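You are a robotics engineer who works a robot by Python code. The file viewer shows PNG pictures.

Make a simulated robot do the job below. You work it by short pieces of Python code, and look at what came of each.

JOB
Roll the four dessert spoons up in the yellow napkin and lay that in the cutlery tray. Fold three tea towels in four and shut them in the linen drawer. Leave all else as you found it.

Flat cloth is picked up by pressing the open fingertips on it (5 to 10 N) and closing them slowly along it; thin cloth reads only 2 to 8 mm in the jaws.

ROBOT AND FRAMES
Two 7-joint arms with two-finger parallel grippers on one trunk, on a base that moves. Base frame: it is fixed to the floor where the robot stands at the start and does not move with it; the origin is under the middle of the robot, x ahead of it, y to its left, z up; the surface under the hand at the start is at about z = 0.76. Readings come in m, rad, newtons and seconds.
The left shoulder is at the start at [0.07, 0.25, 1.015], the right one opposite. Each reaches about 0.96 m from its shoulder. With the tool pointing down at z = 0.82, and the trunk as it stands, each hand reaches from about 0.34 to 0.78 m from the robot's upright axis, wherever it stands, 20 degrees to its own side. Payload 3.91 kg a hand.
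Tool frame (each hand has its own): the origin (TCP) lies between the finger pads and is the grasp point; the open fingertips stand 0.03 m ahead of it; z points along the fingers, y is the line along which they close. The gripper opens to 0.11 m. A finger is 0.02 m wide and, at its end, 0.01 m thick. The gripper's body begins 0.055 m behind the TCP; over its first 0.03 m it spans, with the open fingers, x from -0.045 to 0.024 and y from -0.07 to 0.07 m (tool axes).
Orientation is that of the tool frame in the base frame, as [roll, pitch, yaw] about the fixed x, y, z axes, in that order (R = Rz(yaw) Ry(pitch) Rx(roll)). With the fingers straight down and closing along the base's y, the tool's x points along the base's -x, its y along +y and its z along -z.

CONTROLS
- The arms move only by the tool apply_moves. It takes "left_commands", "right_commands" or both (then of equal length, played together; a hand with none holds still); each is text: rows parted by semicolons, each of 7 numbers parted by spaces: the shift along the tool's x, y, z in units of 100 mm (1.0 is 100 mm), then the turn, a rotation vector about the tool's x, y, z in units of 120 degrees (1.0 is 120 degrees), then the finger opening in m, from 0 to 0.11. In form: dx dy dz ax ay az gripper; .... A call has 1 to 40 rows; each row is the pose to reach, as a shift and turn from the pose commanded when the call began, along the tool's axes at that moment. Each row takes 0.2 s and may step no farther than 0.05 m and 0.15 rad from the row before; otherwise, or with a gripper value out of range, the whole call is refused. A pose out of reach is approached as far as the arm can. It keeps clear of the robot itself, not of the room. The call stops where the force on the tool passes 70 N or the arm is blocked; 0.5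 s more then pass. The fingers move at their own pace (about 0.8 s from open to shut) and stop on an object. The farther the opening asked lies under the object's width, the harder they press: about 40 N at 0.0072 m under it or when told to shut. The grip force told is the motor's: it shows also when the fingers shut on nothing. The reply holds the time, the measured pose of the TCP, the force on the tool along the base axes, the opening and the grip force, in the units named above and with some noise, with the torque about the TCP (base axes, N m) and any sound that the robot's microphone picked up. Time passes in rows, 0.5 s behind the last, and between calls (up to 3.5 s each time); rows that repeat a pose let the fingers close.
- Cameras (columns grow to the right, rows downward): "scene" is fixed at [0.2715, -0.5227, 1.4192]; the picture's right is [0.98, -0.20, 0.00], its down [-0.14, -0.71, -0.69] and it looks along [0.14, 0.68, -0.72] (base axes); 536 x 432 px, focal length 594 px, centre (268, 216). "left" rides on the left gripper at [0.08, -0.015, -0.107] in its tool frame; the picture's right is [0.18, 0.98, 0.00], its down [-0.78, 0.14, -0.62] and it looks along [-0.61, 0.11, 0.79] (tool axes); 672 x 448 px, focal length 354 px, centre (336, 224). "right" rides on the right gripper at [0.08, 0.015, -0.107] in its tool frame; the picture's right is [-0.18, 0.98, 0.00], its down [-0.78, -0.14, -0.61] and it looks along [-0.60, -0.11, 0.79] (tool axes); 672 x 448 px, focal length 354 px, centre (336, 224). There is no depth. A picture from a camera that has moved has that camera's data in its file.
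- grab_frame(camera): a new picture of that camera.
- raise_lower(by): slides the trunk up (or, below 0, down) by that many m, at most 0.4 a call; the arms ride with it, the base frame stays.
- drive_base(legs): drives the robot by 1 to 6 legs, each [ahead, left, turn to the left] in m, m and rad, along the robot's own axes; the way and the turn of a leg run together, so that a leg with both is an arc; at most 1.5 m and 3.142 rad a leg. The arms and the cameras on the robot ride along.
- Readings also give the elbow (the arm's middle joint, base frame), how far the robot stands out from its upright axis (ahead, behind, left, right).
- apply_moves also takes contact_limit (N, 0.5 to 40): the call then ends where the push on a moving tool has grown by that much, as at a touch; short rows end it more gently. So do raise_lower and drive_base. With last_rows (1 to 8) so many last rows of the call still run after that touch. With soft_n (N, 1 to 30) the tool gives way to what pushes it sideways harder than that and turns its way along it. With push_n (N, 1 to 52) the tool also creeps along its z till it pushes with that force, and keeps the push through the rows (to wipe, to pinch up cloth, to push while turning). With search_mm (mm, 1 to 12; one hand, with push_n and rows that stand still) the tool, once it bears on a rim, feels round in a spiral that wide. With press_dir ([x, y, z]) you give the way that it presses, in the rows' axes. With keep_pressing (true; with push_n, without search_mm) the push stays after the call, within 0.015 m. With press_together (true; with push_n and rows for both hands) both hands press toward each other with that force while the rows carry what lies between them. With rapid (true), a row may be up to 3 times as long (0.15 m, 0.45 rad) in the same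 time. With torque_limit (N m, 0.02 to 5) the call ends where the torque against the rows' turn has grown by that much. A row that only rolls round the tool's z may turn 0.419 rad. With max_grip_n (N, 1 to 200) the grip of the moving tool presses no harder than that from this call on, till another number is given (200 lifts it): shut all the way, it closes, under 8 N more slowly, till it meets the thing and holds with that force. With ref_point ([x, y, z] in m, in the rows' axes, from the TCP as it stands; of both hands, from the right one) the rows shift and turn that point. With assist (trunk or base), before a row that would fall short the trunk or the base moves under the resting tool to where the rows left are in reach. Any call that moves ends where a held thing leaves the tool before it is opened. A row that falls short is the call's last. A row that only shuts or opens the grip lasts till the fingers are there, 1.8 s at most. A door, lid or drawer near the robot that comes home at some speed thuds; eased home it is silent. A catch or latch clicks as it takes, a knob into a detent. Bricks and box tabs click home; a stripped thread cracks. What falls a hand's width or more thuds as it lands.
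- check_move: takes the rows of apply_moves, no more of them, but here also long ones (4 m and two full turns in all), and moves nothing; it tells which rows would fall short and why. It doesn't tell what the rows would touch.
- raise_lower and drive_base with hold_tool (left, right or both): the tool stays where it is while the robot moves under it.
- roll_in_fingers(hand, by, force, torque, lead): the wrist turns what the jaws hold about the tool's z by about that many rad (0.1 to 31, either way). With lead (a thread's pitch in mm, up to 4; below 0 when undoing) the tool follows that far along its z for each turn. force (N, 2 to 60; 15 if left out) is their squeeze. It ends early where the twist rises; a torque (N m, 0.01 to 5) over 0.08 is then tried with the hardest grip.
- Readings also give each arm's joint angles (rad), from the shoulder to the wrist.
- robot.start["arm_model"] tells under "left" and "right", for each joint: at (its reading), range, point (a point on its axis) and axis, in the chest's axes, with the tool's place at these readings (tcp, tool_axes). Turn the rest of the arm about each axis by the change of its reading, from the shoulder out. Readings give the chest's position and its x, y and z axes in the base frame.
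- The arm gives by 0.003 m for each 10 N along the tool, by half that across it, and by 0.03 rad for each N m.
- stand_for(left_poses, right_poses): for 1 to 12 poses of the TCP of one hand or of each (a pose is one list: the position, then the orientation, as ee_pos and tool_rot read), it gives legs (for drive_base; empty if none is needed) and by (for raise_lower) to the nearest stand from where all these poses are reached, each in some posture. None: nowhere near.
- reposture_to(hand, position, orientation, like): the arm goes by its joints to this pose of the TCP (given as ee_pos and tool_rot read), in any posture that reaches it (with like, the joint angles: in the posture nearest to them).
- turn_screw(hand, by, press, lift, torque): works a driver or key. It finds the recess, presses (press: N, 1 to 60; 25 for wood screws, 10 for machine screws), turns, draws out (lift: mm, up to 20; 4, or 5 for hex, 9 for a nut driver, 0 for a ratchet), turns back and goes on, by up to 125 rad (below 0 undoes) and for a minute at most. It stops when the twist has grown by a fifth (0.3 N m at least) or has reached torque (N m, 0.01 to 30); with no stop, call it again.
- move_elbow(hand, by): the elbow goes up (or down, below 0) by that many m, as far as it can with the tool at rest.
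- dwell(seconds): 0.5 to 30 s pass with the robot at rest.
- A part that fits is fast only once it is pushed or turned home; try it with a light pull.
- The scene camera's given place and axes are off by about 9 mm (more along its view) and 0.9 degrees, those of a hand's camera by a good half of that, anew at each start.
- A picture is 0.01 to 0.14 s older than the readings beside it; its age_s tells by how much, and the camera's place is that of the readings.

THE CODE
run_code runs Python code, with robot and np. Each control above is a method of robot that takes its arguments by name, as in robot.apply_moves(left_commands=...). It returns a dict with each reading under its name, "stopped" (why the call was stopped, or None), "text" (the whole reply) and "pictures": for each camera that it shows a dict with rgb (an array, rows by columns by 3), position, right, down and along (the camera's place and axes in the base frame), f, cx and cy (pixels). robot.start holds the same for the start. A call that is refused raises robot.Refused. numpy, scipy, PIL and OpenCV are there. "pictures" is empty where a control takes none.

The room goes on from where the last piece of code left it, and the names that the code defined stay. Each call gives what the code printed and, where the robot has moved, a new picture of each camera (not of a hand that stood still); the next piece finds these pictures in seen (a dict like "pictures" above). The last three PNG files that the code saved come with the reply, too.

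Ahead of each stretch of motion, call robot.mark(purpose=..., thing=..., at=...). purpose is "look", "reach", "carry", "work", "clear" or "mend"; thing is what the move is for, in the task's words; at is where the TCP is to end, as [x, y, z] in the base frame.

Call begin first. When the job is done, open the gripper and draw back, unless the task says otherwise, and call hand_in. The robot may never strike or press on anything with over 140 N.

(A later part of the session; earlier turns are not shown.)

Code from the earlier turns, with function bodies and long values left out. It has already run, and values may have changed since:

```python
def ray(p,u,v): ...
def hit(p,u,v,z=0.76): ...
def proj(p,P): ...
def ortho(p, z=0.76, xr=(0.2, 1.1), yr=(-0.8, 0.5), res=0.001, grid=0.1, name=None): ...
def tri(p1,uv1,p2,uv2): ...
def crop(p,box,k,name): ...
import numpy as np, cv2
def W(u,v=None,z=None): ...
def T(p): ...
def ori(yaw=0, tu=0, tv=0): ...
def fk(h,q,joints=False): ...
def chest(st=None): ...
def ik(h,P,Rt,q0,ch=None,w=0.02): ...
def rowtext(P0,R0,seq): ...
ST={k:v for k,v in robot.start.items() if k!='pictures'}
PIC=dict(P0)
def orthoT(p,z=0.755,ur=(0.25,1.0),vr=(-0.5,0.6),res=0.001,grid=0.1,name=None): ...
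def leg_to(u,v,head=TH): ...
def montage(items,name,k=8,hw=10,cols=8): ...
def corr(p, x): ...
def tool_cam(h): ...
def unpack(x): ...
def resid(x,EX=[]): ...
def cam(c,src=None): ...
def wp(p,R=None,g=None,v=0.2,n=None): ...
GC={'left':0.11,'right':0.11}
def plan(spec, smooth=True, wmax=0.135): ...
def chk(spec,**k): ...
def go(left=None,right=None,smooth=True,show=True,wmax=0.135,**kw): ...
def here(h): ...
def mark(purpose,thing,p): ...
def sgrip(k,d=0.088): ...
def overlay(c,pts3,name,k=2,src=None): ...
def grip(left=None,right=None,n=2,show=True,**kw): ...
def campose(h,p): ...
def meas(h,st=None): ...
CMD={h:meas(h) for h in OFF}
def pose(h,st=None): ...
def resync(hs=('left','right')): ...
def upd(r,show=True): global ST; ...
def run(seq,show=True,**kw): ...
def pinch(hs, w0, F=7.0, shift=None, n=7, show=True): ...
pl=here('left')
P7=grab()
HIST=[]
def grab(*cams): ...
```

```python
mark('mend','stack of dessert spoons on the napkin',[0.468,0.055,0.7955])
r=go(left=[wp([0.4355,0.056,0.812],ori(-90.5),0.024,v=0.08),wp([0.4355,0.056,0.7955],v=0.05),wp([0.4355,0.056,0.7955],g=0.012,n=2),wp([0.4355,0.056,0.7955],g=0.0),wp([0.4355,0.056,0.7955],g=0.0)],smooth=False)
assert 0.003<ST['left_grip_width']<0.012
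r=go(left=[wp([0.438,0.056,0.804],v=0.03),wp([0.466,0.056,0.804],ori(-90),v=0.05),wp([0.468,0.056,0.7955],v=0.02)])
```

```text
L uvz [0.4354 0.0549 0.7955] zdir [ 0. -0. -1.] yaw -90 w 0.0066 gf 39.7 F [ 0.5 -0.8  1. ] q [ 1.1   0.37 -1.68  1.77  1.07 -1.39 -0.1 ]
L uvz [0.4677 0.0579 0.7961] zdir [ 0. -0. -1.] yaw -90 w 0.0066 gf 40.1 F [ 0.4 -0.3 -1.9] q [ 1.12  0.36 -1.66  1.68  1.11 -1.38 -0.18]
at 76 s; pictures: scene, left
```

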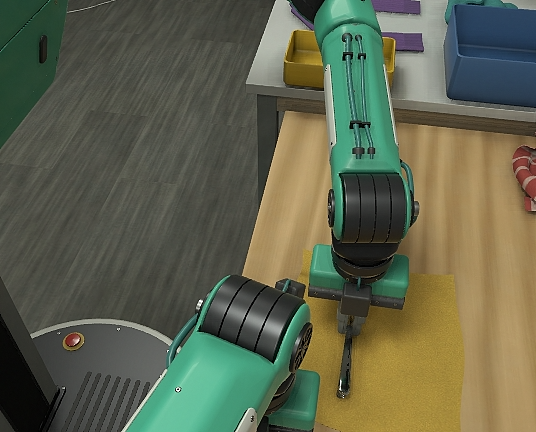

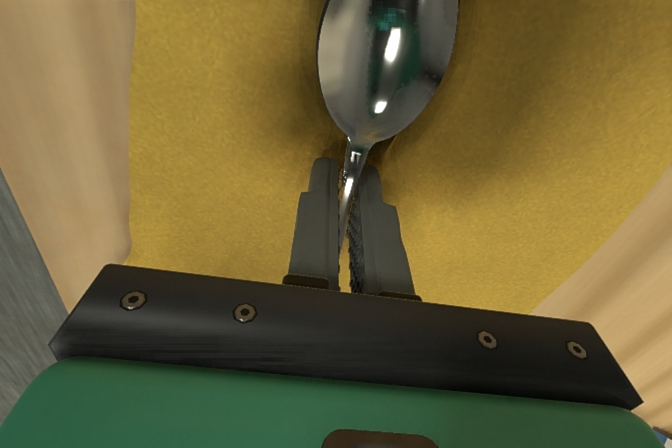

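```python
mark('clear','stack of dessert spoons',[0.468,0.056,0.84])
r=go(left=[wp([0.468,0.056,0.7945],n=1),wp([0.468,0.056,0.7945],g=0.01,n=2),wp([0.468,0.056,0.7955],g=0.022,n=2),wp([0.468,0.056,0.84],g=0.03,v=0.1)],smooth=False,show=False)
P8=grab('left')
mark('reach','near edge of the yellow napkin',[0.388,0.145,0.82])
r=go(left=[wp([0.405,0.135,0.845],ori(-90),0.054,v=0.15),wp([0.39,0.145,0.825],v=0.1)],right=[wp([0.385,-0.06,0.835],ori(-90),0.054),wp([0.385,-0.045,0.825],v=0.12)])
P9=grab()
orthoT(cam('left',P8),z=0.762,ur=(0.32,0.62),vr=(-0.1,0.2),res=0.0004,grid=0.02,name='c3.png')
orthoT(cam('left'),z=0.762,ur=(0.3,0.52),vr=(0.02,0.22),res=0.0003,grid=0.02,name='c1.png')
orthoT(cam('right'),z=0.762,ur=(0.3,0.52),vr=(-0.12,0.06),res=0.0003,grid=0.02,name='c2.png')
```

```text
L uvz [0.3879 0.1474 0.8245] zdir [-0. -0. -1.] yaw -90 w 0.0537 gf 0.1 F [-0.4  0.8 -0.4] q [ 1.12  0.62 -1.7   2.05  1.06 -1.41 -0.07]
R uvz [ 0.3852 -0.044   0.8245] zdir [ 0.  0. -1.] yaw -90 w 0.0538 gf 0.1 F [0.3 0.6 0.4] q [ 0.9   0.57 -1.46  2.04 -2.19  1.59 -0.15]
at 81 s; pictures: scene, right, left, c3.png, c1.png, c2.png
```

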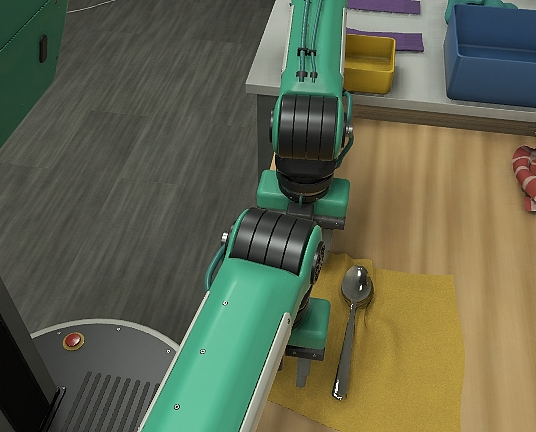

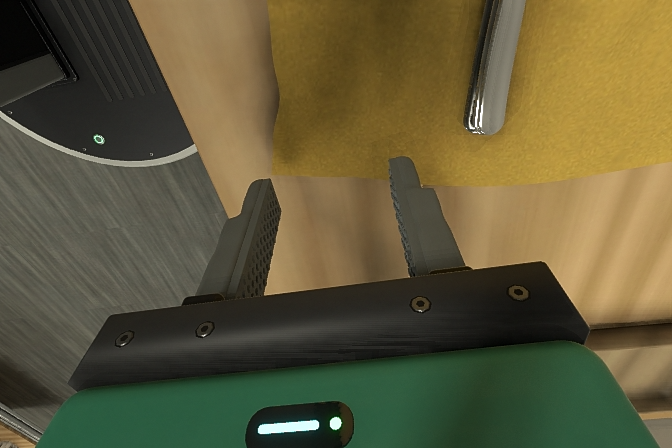

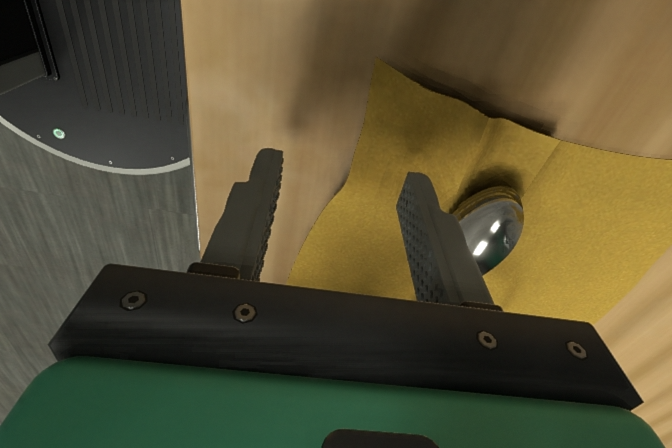

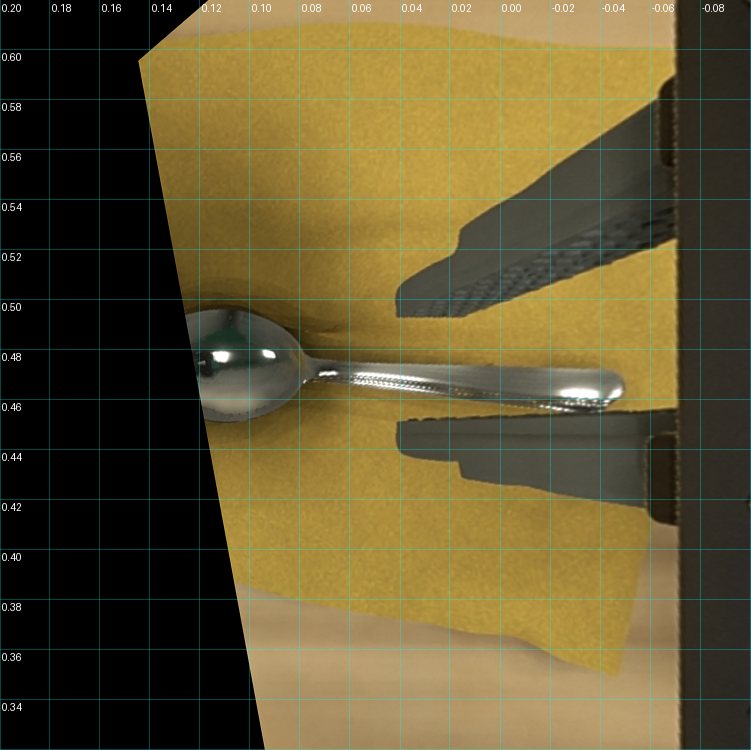

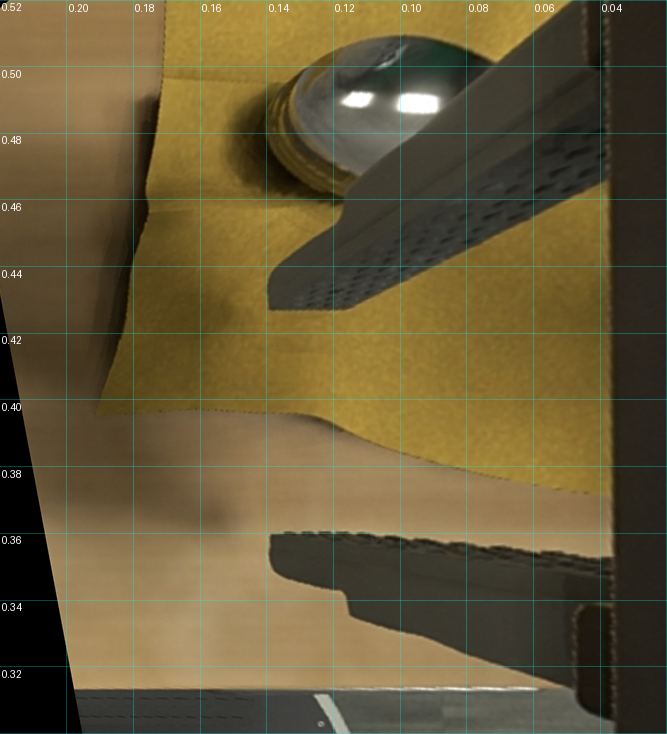

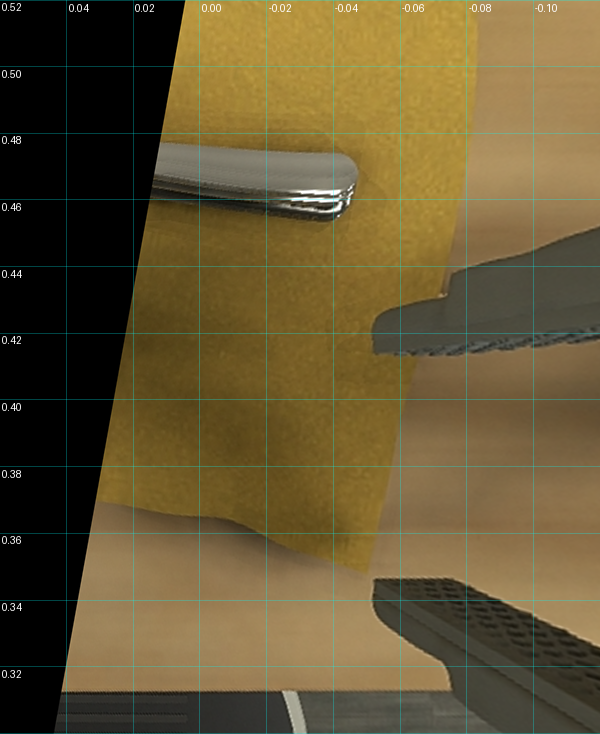

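```python
crop(P9['left'],(330,40,620,300),4,'c1.png'); crop(P9['scene'],(290,235,470,432),6,'c2.png')
crop(P8['left'],(200,0,500,300),4,'c3.png')
```

```text
at 81 s; pictures: c1.png, c2.png, c3.png
```

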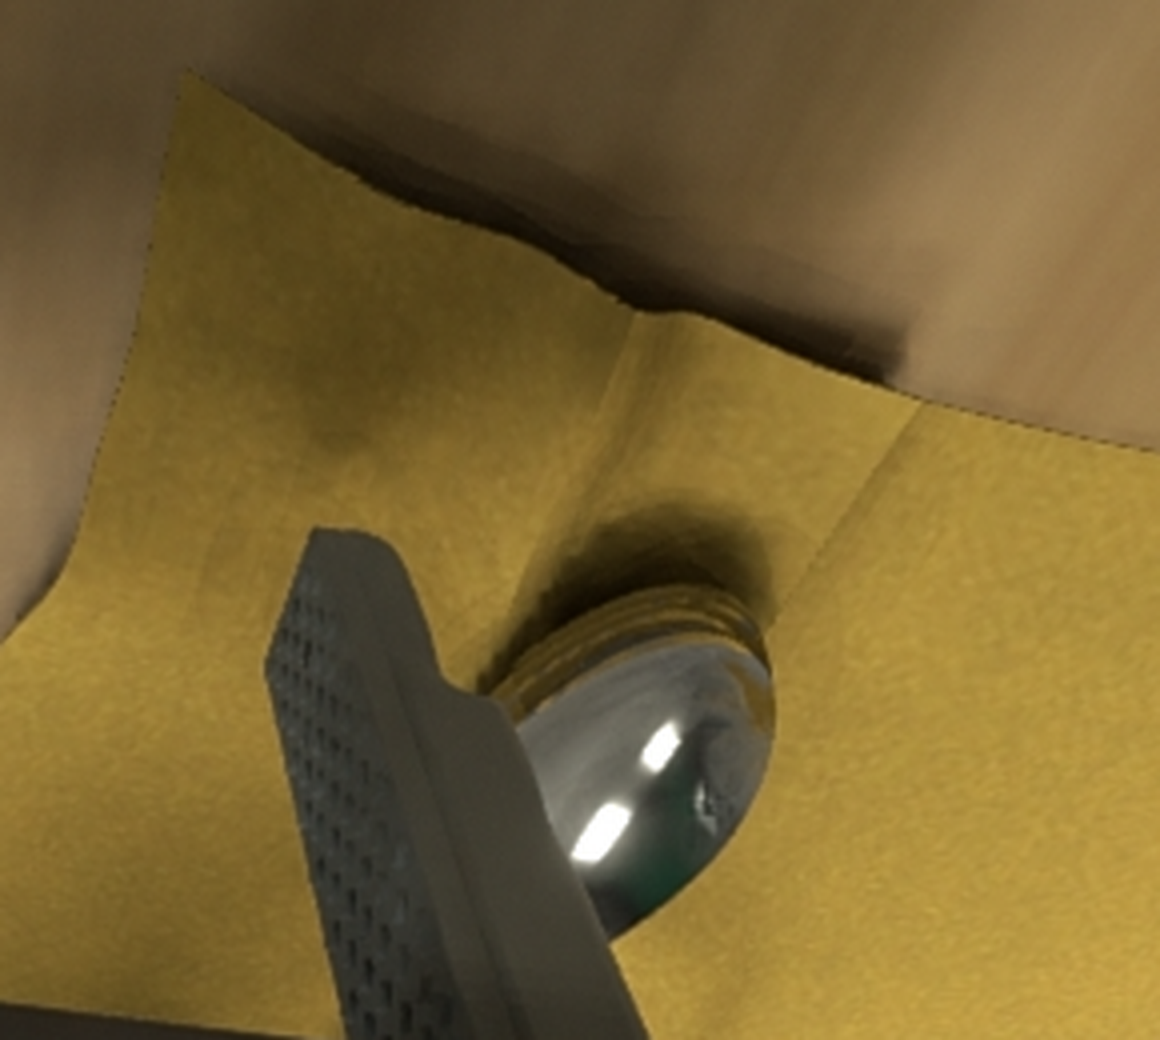

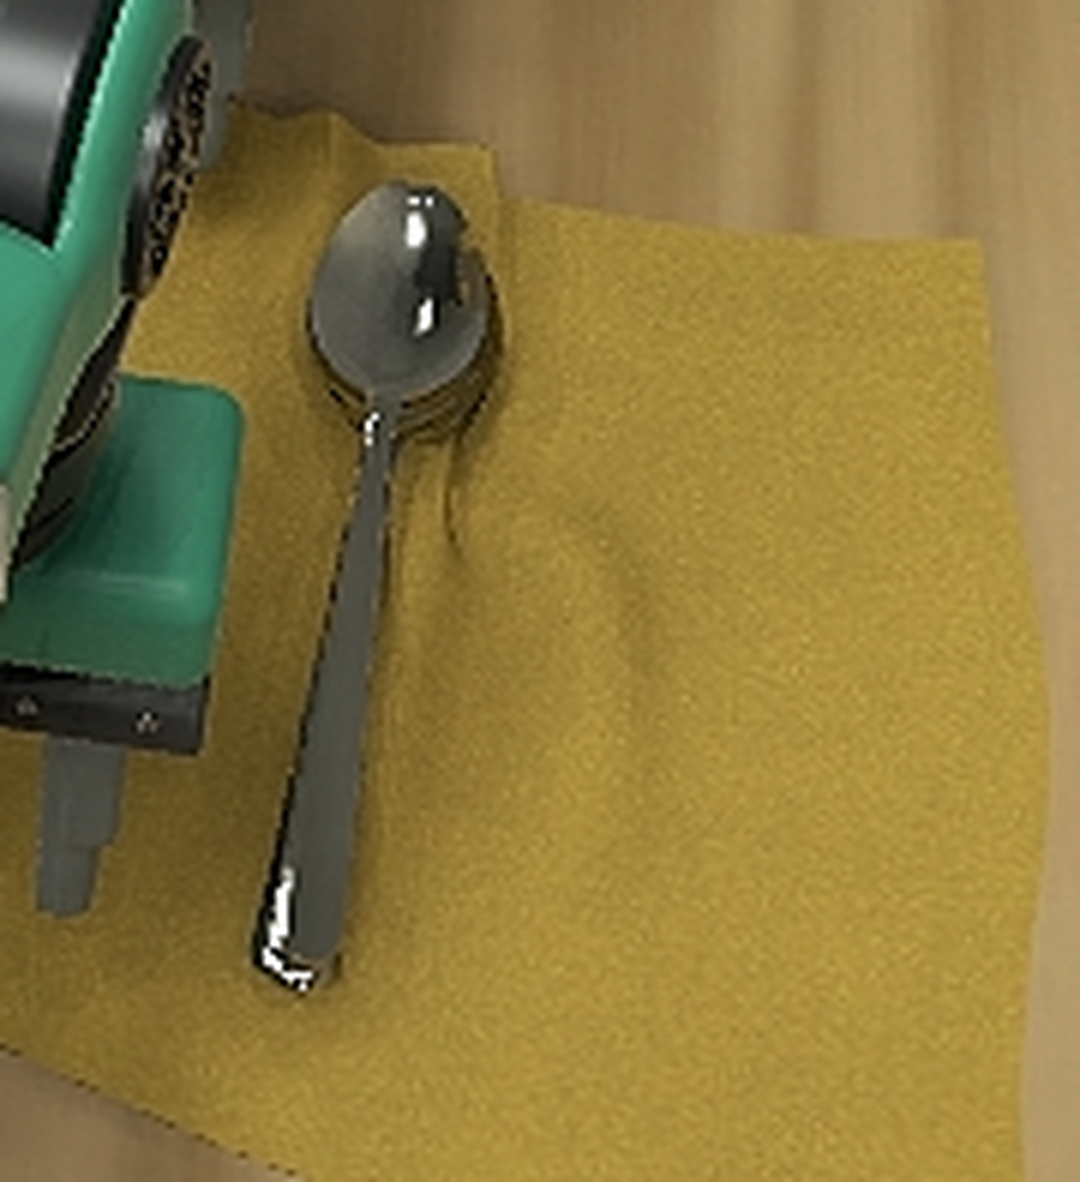

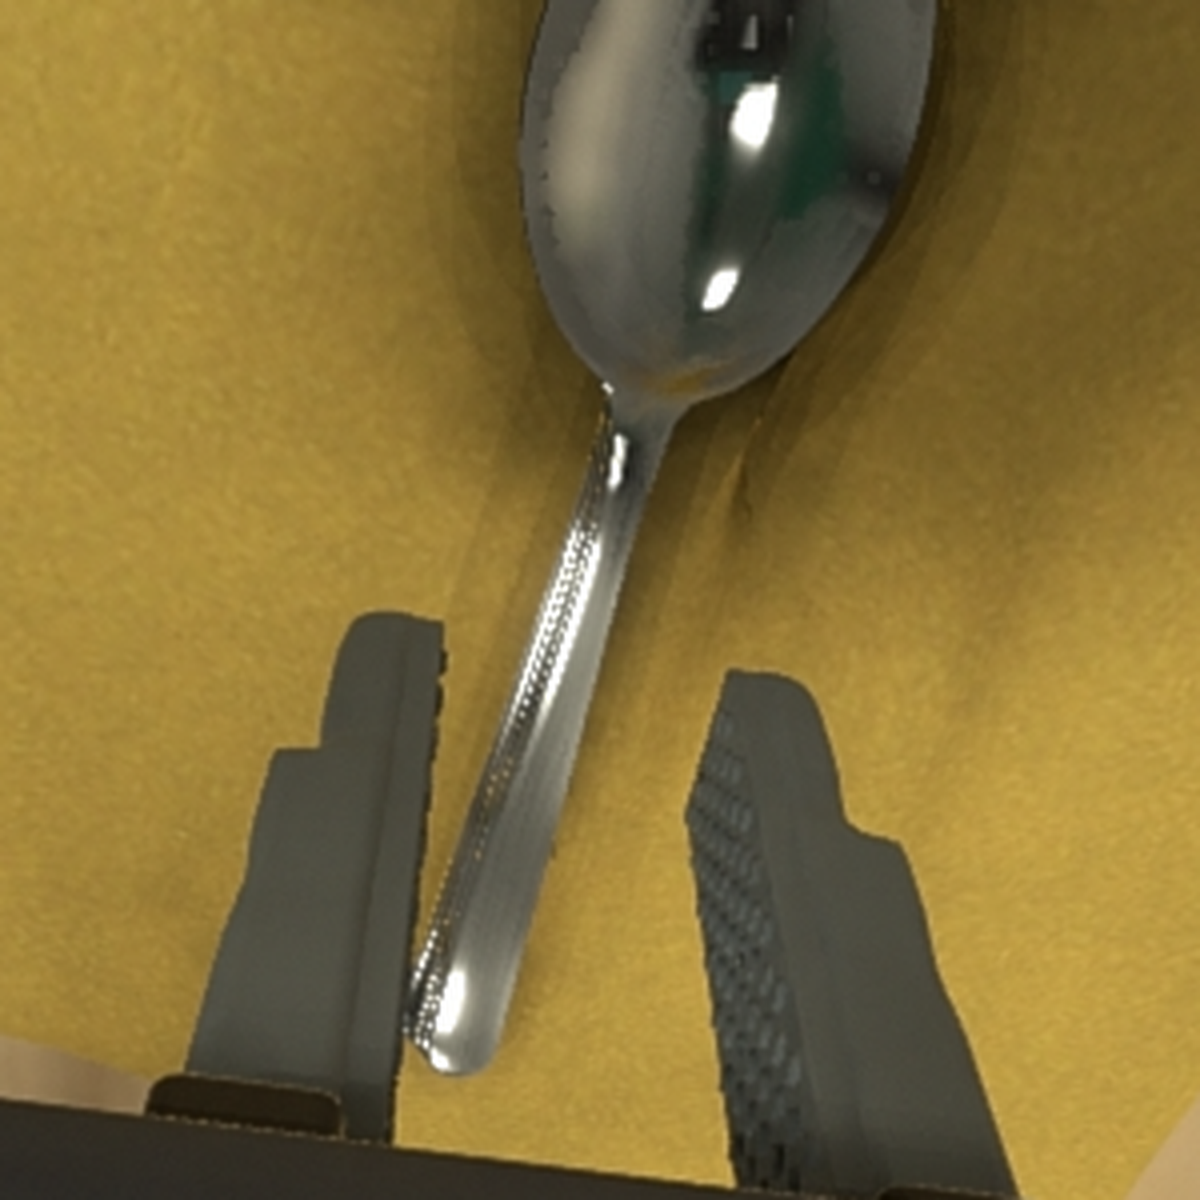

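```python
def pinch(hs,w0,F=7.0,shift=None,n=6,show=True,wend=0.008):
    seq={}
    for h in hs:
        P,Rm=CMD[h]; d=W(np.array((shift or {}).get(h,[0,0,0]),float)); w=w0[h] if isinstance(w0,dict) else w0
        seq[h]=[(P,Rm,w)]*3+[(P+d*k/n,Rm,w+(wend-w)*k/n) for k in range(1,n+1)]+[(P+d,Rm,0.0)]*2
    return run(seq,show,push_n=F)
mark('mend','stack of dessert spoons and tuck in the napkin',[0.462,-0.006,0.794])
r=go(right=[wp([0.455,-0.01,0.83],ori(-93),0.034,v=0.12),wp([0.462,-0.006,0.812],v=0.08),wp([0.462,-0.006,0.7945],v=0.05)],
     left=[wp([0.425,0.17,0.826],ori(-90),0.054),wp([0.431,0.171,0.812],v=0.08),wp([0.431,0.171,0.80],v=0.05)])
P10=grab()
```

```text
L uvz [0.4322 0.1708 0.8   ] zdir [ 0.  0. -1.] yaw -90 w 0.0537 gf 0.0 F [ 0.3  0.3 -0.1] q [ 1.11  0.65 -1.69  1.92  1.07 -1.34 -0.2 ]
R uvz [ 0.4629 -0.004   0.7949] zdir [-0. -0. -1.] yaw -93 w 0.0339 gf 0.0 F [ 0.5  0.1 -0.3] q [ 0.94  0.42 -1.44  1.73 -2.16  1.53 -0.24]
at 83 s; pictures: scene, right, left
```

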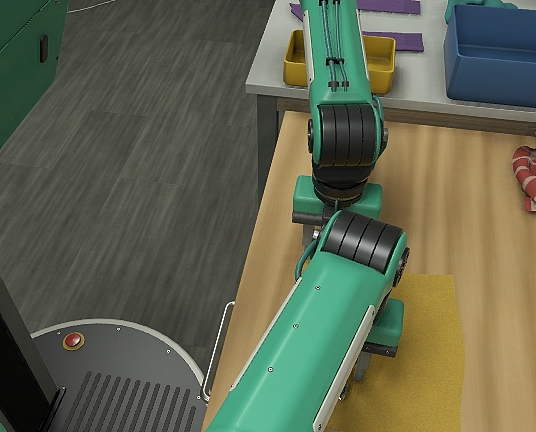

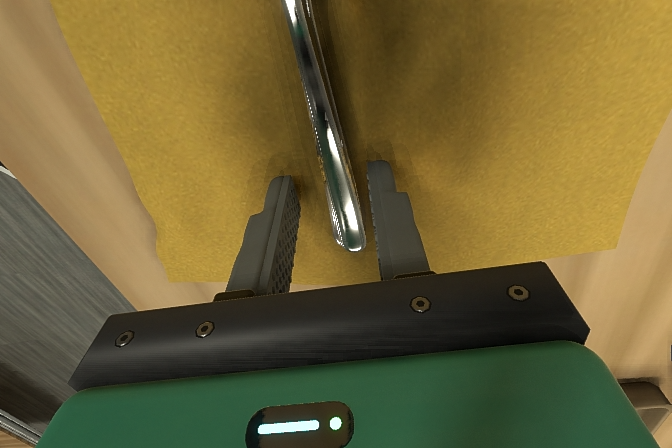

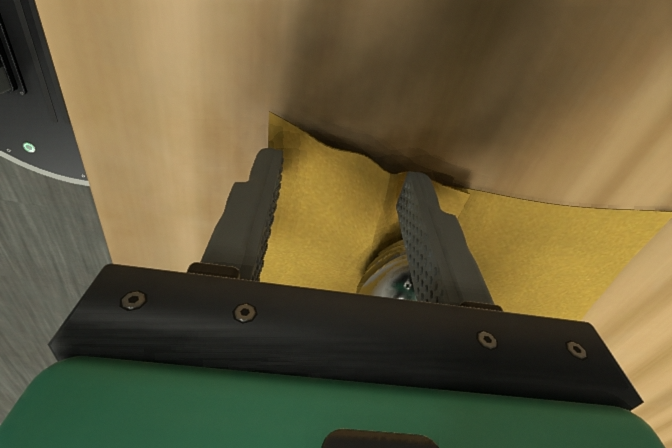

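```python
pr=here('right')
r=go(right=[wp(pr,g=0.018,n=2),wp(pr,g=0.0,n=1),wp(pr,g=0.0,n=1)],left=[wp([0.431,0.170,0.7935],n=2),None,None],smooth=False)
mark('work','pinch the yellow napkin',[0.423,0.17,0.792])
r=pinch(['left'],0.054,shift={'left':[-0.008,0,0]},n=7)
P11=grab()
crop(P11['left'],(220,50,520,310),4,'c1.png')
```

```text
L uvz [0.4308 0.1694 0.7933] zdir [ 0.  0. -1.] yaw -90 w 0.0537 gf 0.1 F [-0.6  0.3 -0.5] q [ 1.1   0.64 -1.7   1.92  1.06 -1.33 -0.2 ]
R uvz [ 0.4626 -0.0038  0.7954] zdir [ 0. -0. -1.] yaw -93 w 0.0107 gf 40.1 F [ 0.6 -0.1  0.8] q [ 0.94  0.42 -1.44  1.74 -2.17  1.52 -0.23]
L uvz [0.4241 0.1672 0.7914] zdir [ 0.01  0.   -1.  ] yaw -90 w 0.0022 gf 38.4 F [1.3 0.8 7.4] q [ 1.09  0.64 -1.7   1.93  1.04 -1.34 -0.18]
at 88 s; pictures: scene, right, left, c1.png
```

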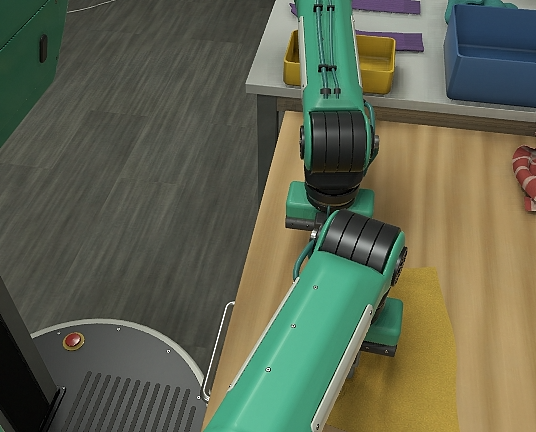

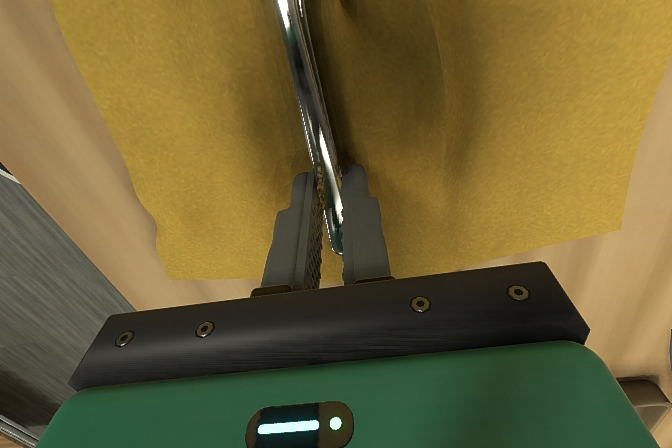

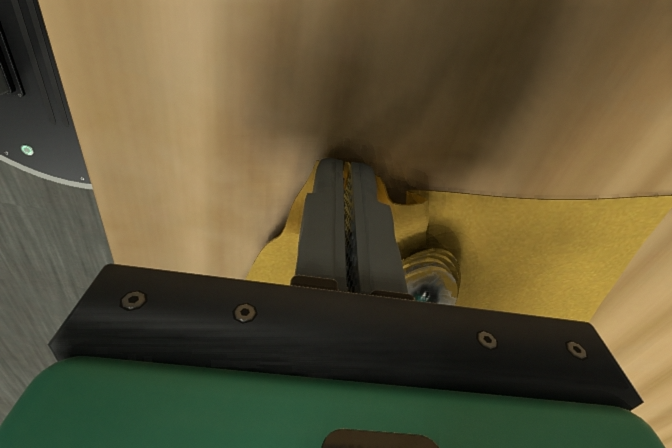

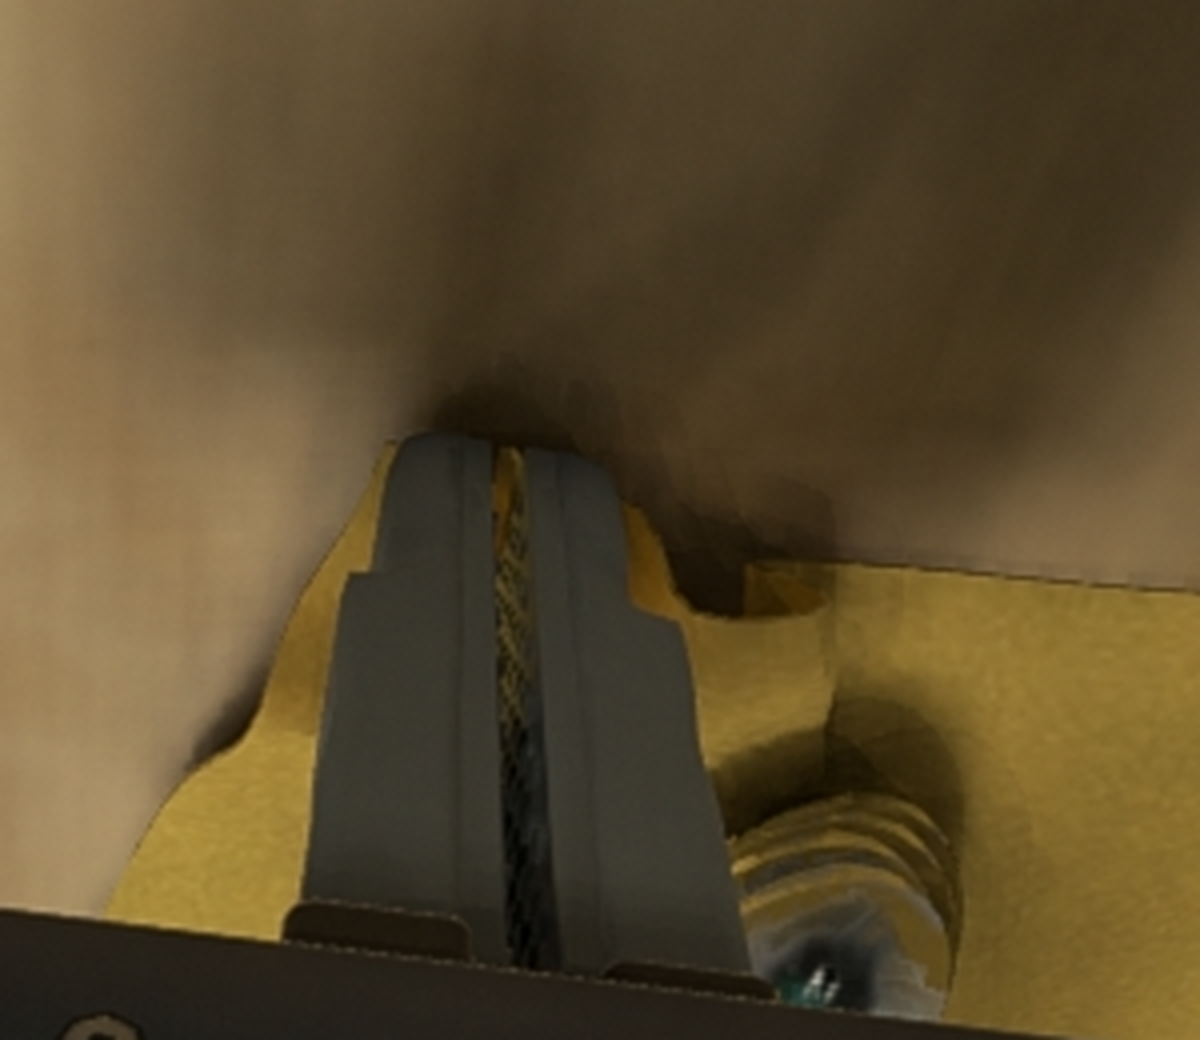

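```python
pr=here('right')
mark('reach','near right corner of the yellow napkin',[0.39,-0.028,0.81])
r=go(right=[wp(pr,g=0.016,n=2),wp(pr+[0,0,0.002],g=0.03,n=2),wp([pr[0]-0.003,pr[1]-0.005,0.828],g=0.034,v=0.1),wp([0.40,-0.028,0.828],ori(-95),0.054,v=0.12),wp([0.389,-0.028,0.815],v=0.08)])
P12=grab()
orthoT(cam('scene'),z=0.763,ur=(0.3,0.65),vr=(-0.12,0.22),res=0.0004,grid=0.02,name='c1.png')
orthoT(cam('right'),z=0.762,ur=(0.3,0.62),vr=(-0.12,0.06),res=0.0003,grid=0.02,name='c2.png')
orthoT(cam('left'),z=0.765,ur=(0.35,0.62),vr=(0.06,0.22),res=0.0003,grid=0.02,name='c3.png')
```

```text
R uvz [ 0.3888 -0.0273  0.8154] zdir [ 0.  0. -1.] yaw -95 w 0.0539 gf 0.1 F [ 0.4 -0.   0.4] q [ 0.89  0.52 -1.46  1.99 -2.21  1.58 -0.06]
at 91 s; pictures: scene, right, c1.png, c2.png, c3.png
```

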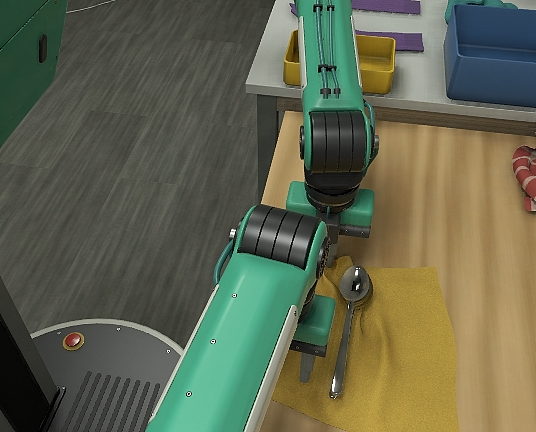

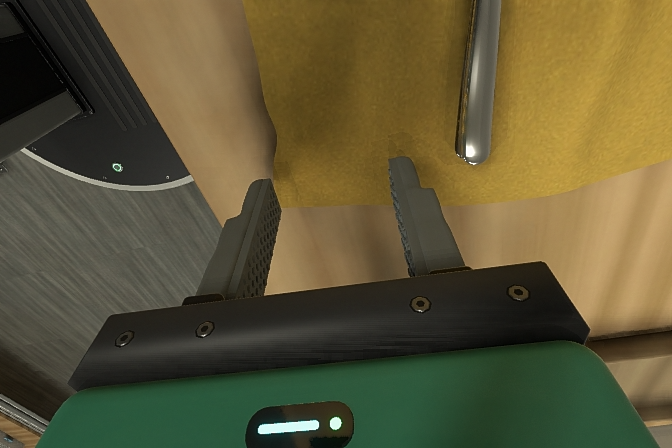

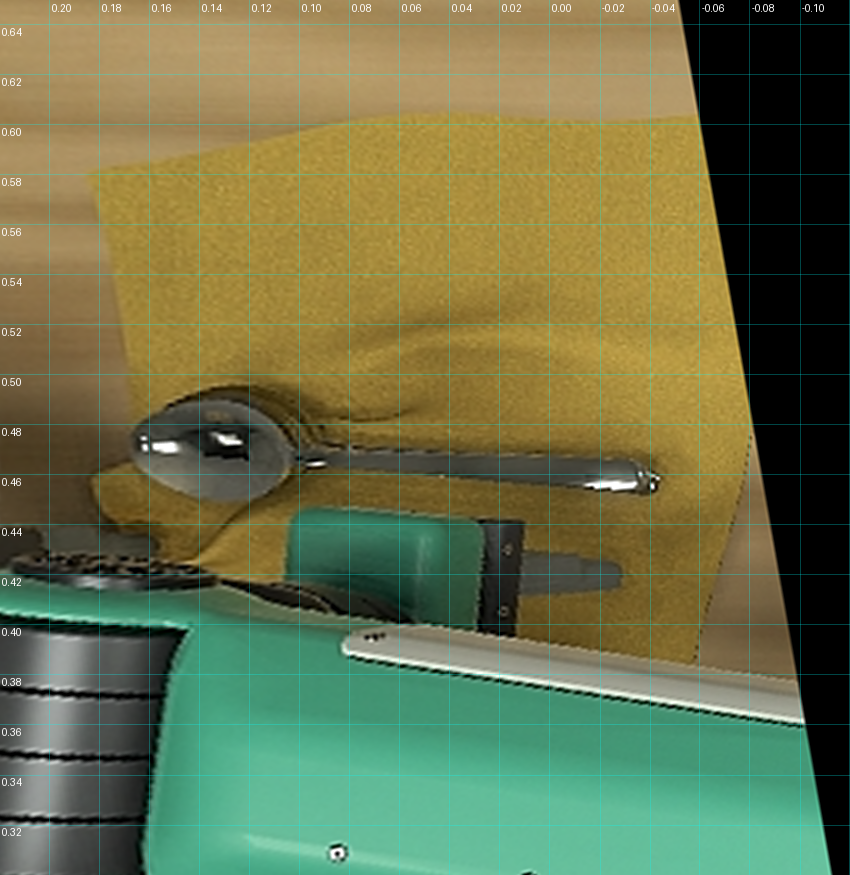

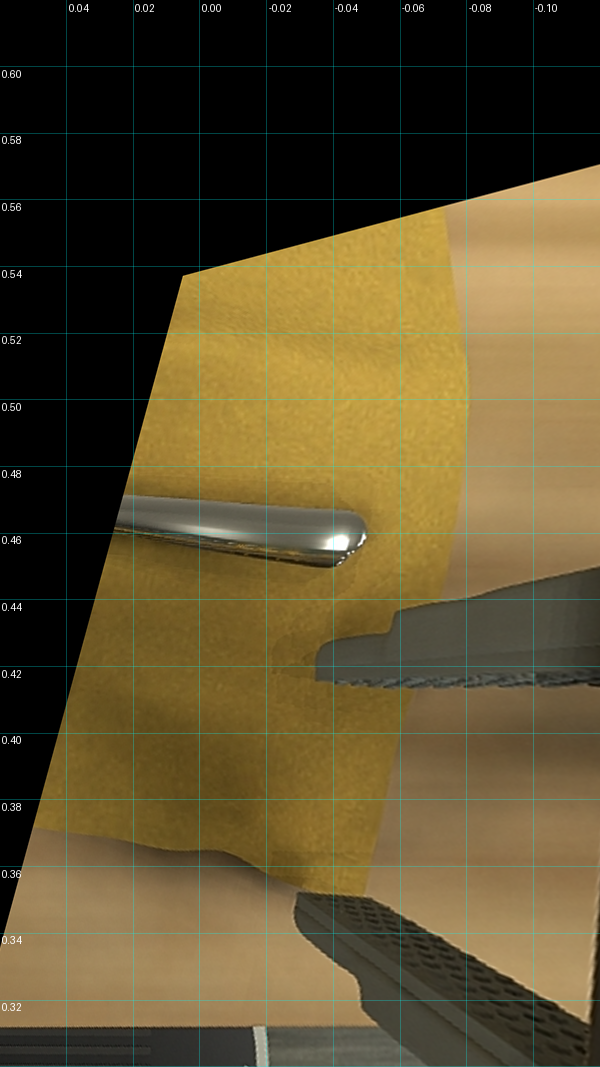

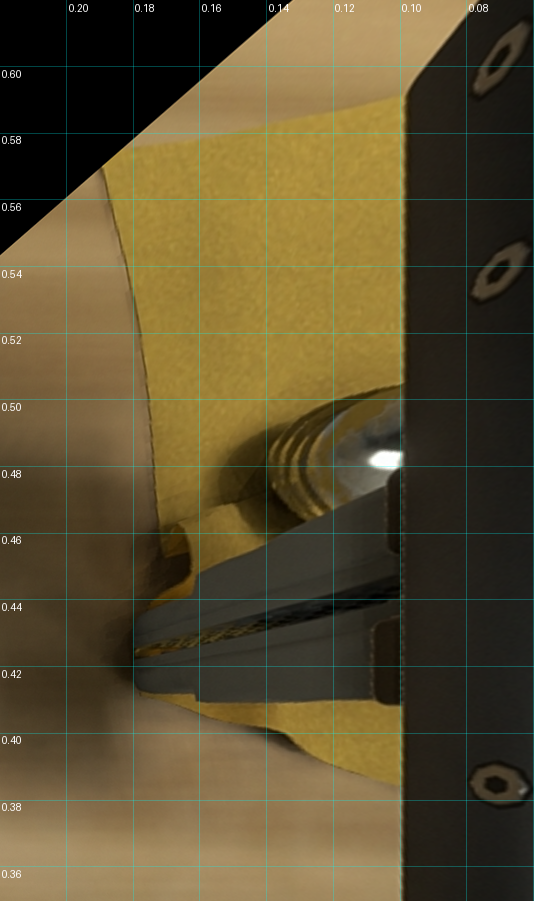

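```python
r=go(right=[wp([0.390,-0.029,0.80],v=0.06),wp([0.390,-0.029,0.7935],v=0.035)])
mark('work','pinch the yellow napkin',[0.402,-0.03,0.792])
r=pinch(['right'],0.054,shift={'right':[0.013,-0.001,0]},n=7)
P13=grab()
crop(P13['right'],(200,20,520,310),4,'c1.png')
```

```text
R uvz [ 0.3902 -0.028   0.7929] zdir [ 0.  0. -1.] yaw -95 w 0.0539 gf 0.2 F [ 0.   0.5 -0.6] q [ 0.87  0.52 -1.48  1.95 -2.24  1.55 -0.08]
R uvz [ 0.4032 -0.0306  0.7907] zdir [-0.  0. -1.] yaw -95 w 0.0023 gf 34.7 F [-1.3  0.8  6.3] q [ 0.88  0.52 -1.47  1.92 -2.22  1.53 -0.12]
at 95 s; pictures: scene, right, c1.png
```

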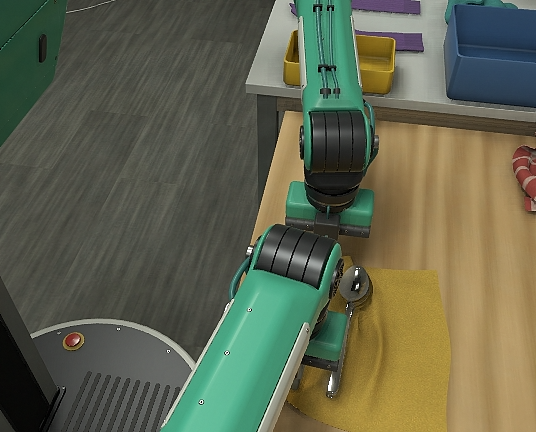

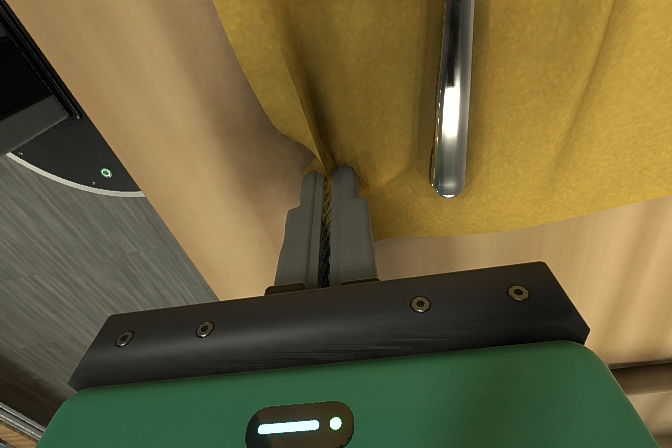

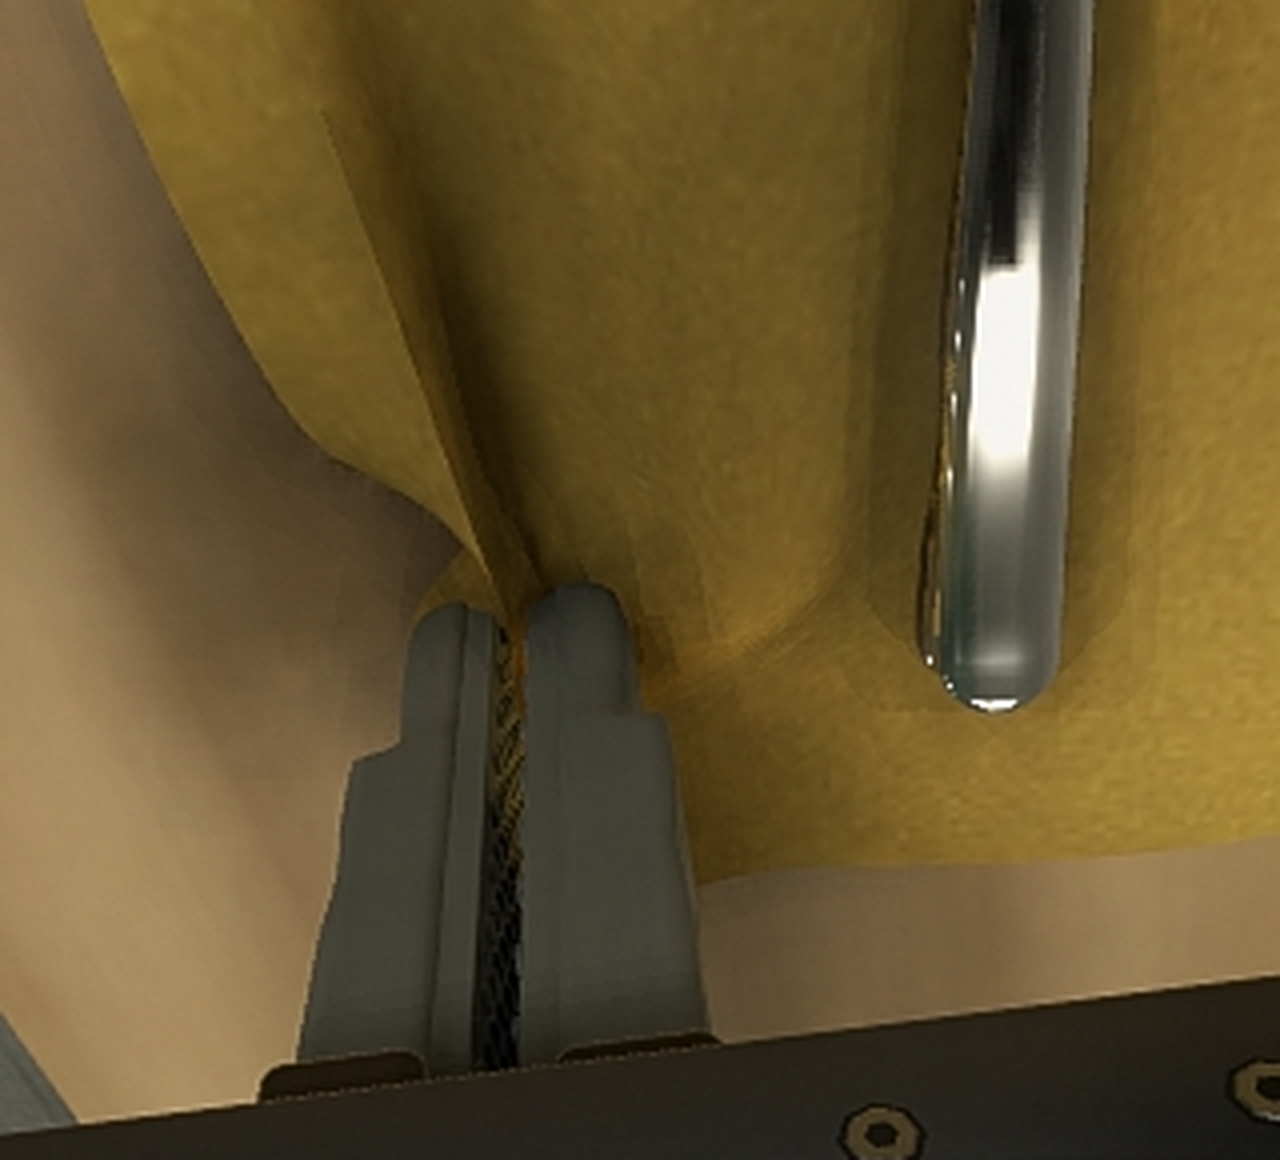

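```python
print(T(hit(cam('right'),447,193,0.772)),T(hit(cam('right'),458,5,0.782)), T(hit(cam('scene'),356,285,0.788)))
def tipwp(p,R,g=None,v=0.06,n=None): return wp(np.array(p,float)-0.03*T(R[:,2]),R,g,v,n)
FL=[tipwp([0.424,0.167,0.783],ori(-90,-8)),tipwp([0.440,0.167,0.805],ori(-90,-24)),tipwp([0.465,0.167,0.806],ori(-90,-38)),tipwp([0.487,0.167,0.798],ori(-90,-50))]
FR=[tipwp([0.405,-0.032,0.781],ori(-94,-8)),tipwp([0.425,-0.033,0.797],ori(-93,-24)),tipwp([0.452,-0.033,0.798],ori(-93,-38)),tipwp([0.472,-0.033,0.789],ori(-93,-50))]
chk({'left':FL,'right':FR})
```

```text
[ 0.4523 -0.0403  0.772 ] [0.4585 0.0324 0.782 ] [0.4708 0.1123 0.788 ]
11 rows: every row is in reach
at 95 s; pictures: scene
```

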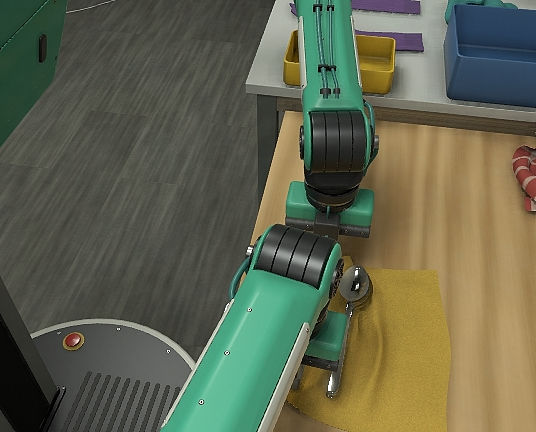

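```python
mark('work','roll the yellow napkin over the spoons',FL[1]['p'])
r=go(left=FL[:2],right=FR[:2],wmax=0.08)
P14=grab()
crop(P14['scene'],(270,220,480,432),5,'c1.png')
```

```text
L uvz [0.451  0.1686 0.831 ] zdir [-0.41 -0.   -0.91] yaw -91 w 0.0022 gf 38.3 F [-0.  -1.  -0.5] q [ 1.15  0.56 -1.59  1.66  1.57 -1.55 -0.48]
R uvz [ 0.4366 -0.0315  0.8247] zdir [-0.4  -0.01 -0.92] yaw -93 w 0.0023 gf 34.6 F [0.  0.8 0.7] q [ 0.96  0.44 -1.36  1.64 -1.75  1.71 -0.35]
at 96 s; pictures: scene, right, left, c1.png
```

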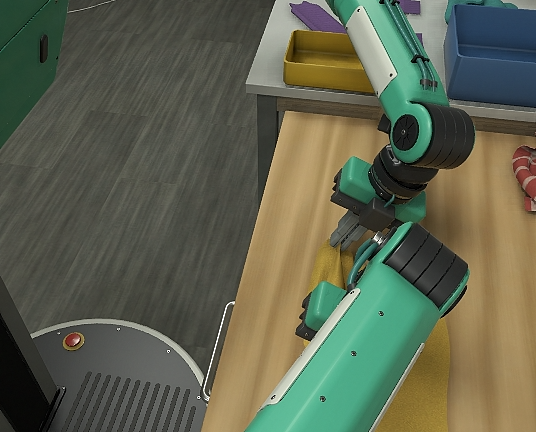

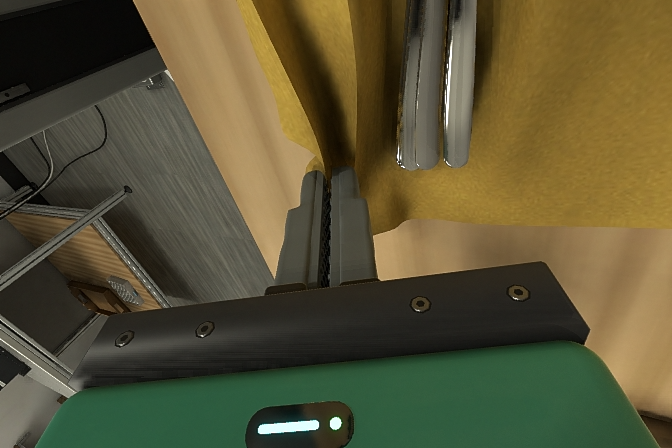

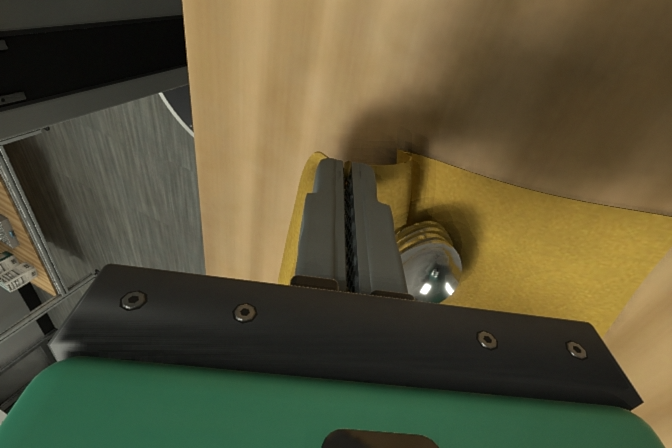

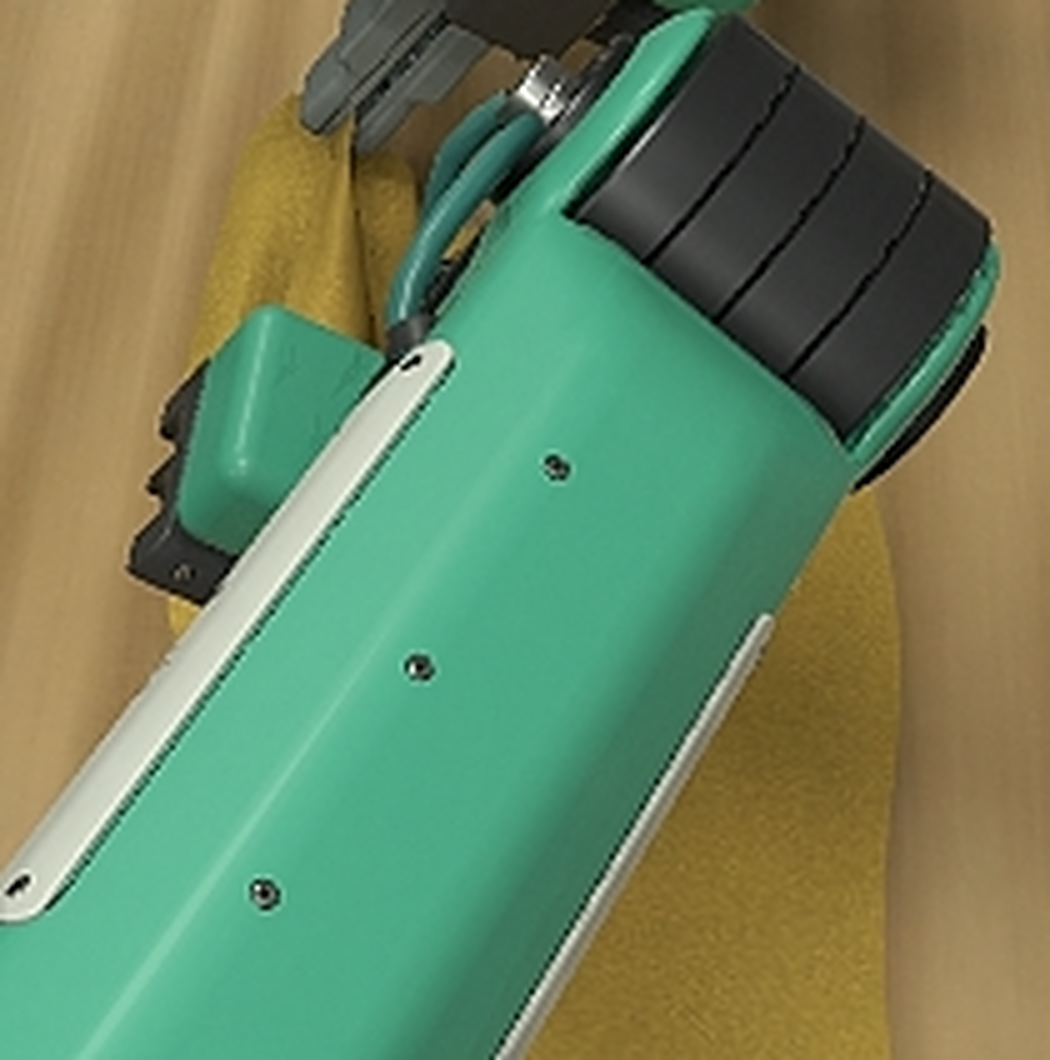

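```python
cl,cr=cam('left'),cam('right')
print('fold base L',T(hit(cl,400,150,0.762)),T(hit(cl,412,153,0.762)),'bowl tip',T(hit(cl,412,222,0.772)),'top bowl',T(hit(cl,432,270,0.786)))
print('handles',[T(hit(cr,*uv,0.768)) for uv in((405,167),(427,167),(457,165))],[T(hit(cr,*uv,0.775)) for uv in((412,5),(435,5),(462,5))])
crop(P14['left'],(260,120,500,320),5,'c1.png'); crop(P14['right'],(230,0,500,290),4,'c2.png')
```

```text
fold base L [0.4523 0.1702 0.762 ] [0.4586 0.1708 0.762 ] bowl tip [0.4717 0.138  0.772 ] top bowl [0.4908 0.1242 0.786 ]
handles [array([ 0.4527, -0.0394,  0.768 ]), array([ 0.4637, -0.0393,  0.768 ]), array([ 0.4779, -0.0382,  0.768 ])] [array([0.4657, 0.0317, 0.775 ]), array([0.4737, 0.0303, 0.775 ]), array([0.4825, 0.0287, 0.775 ])]
at 96 s; pictures: c1.png, c2.png
```

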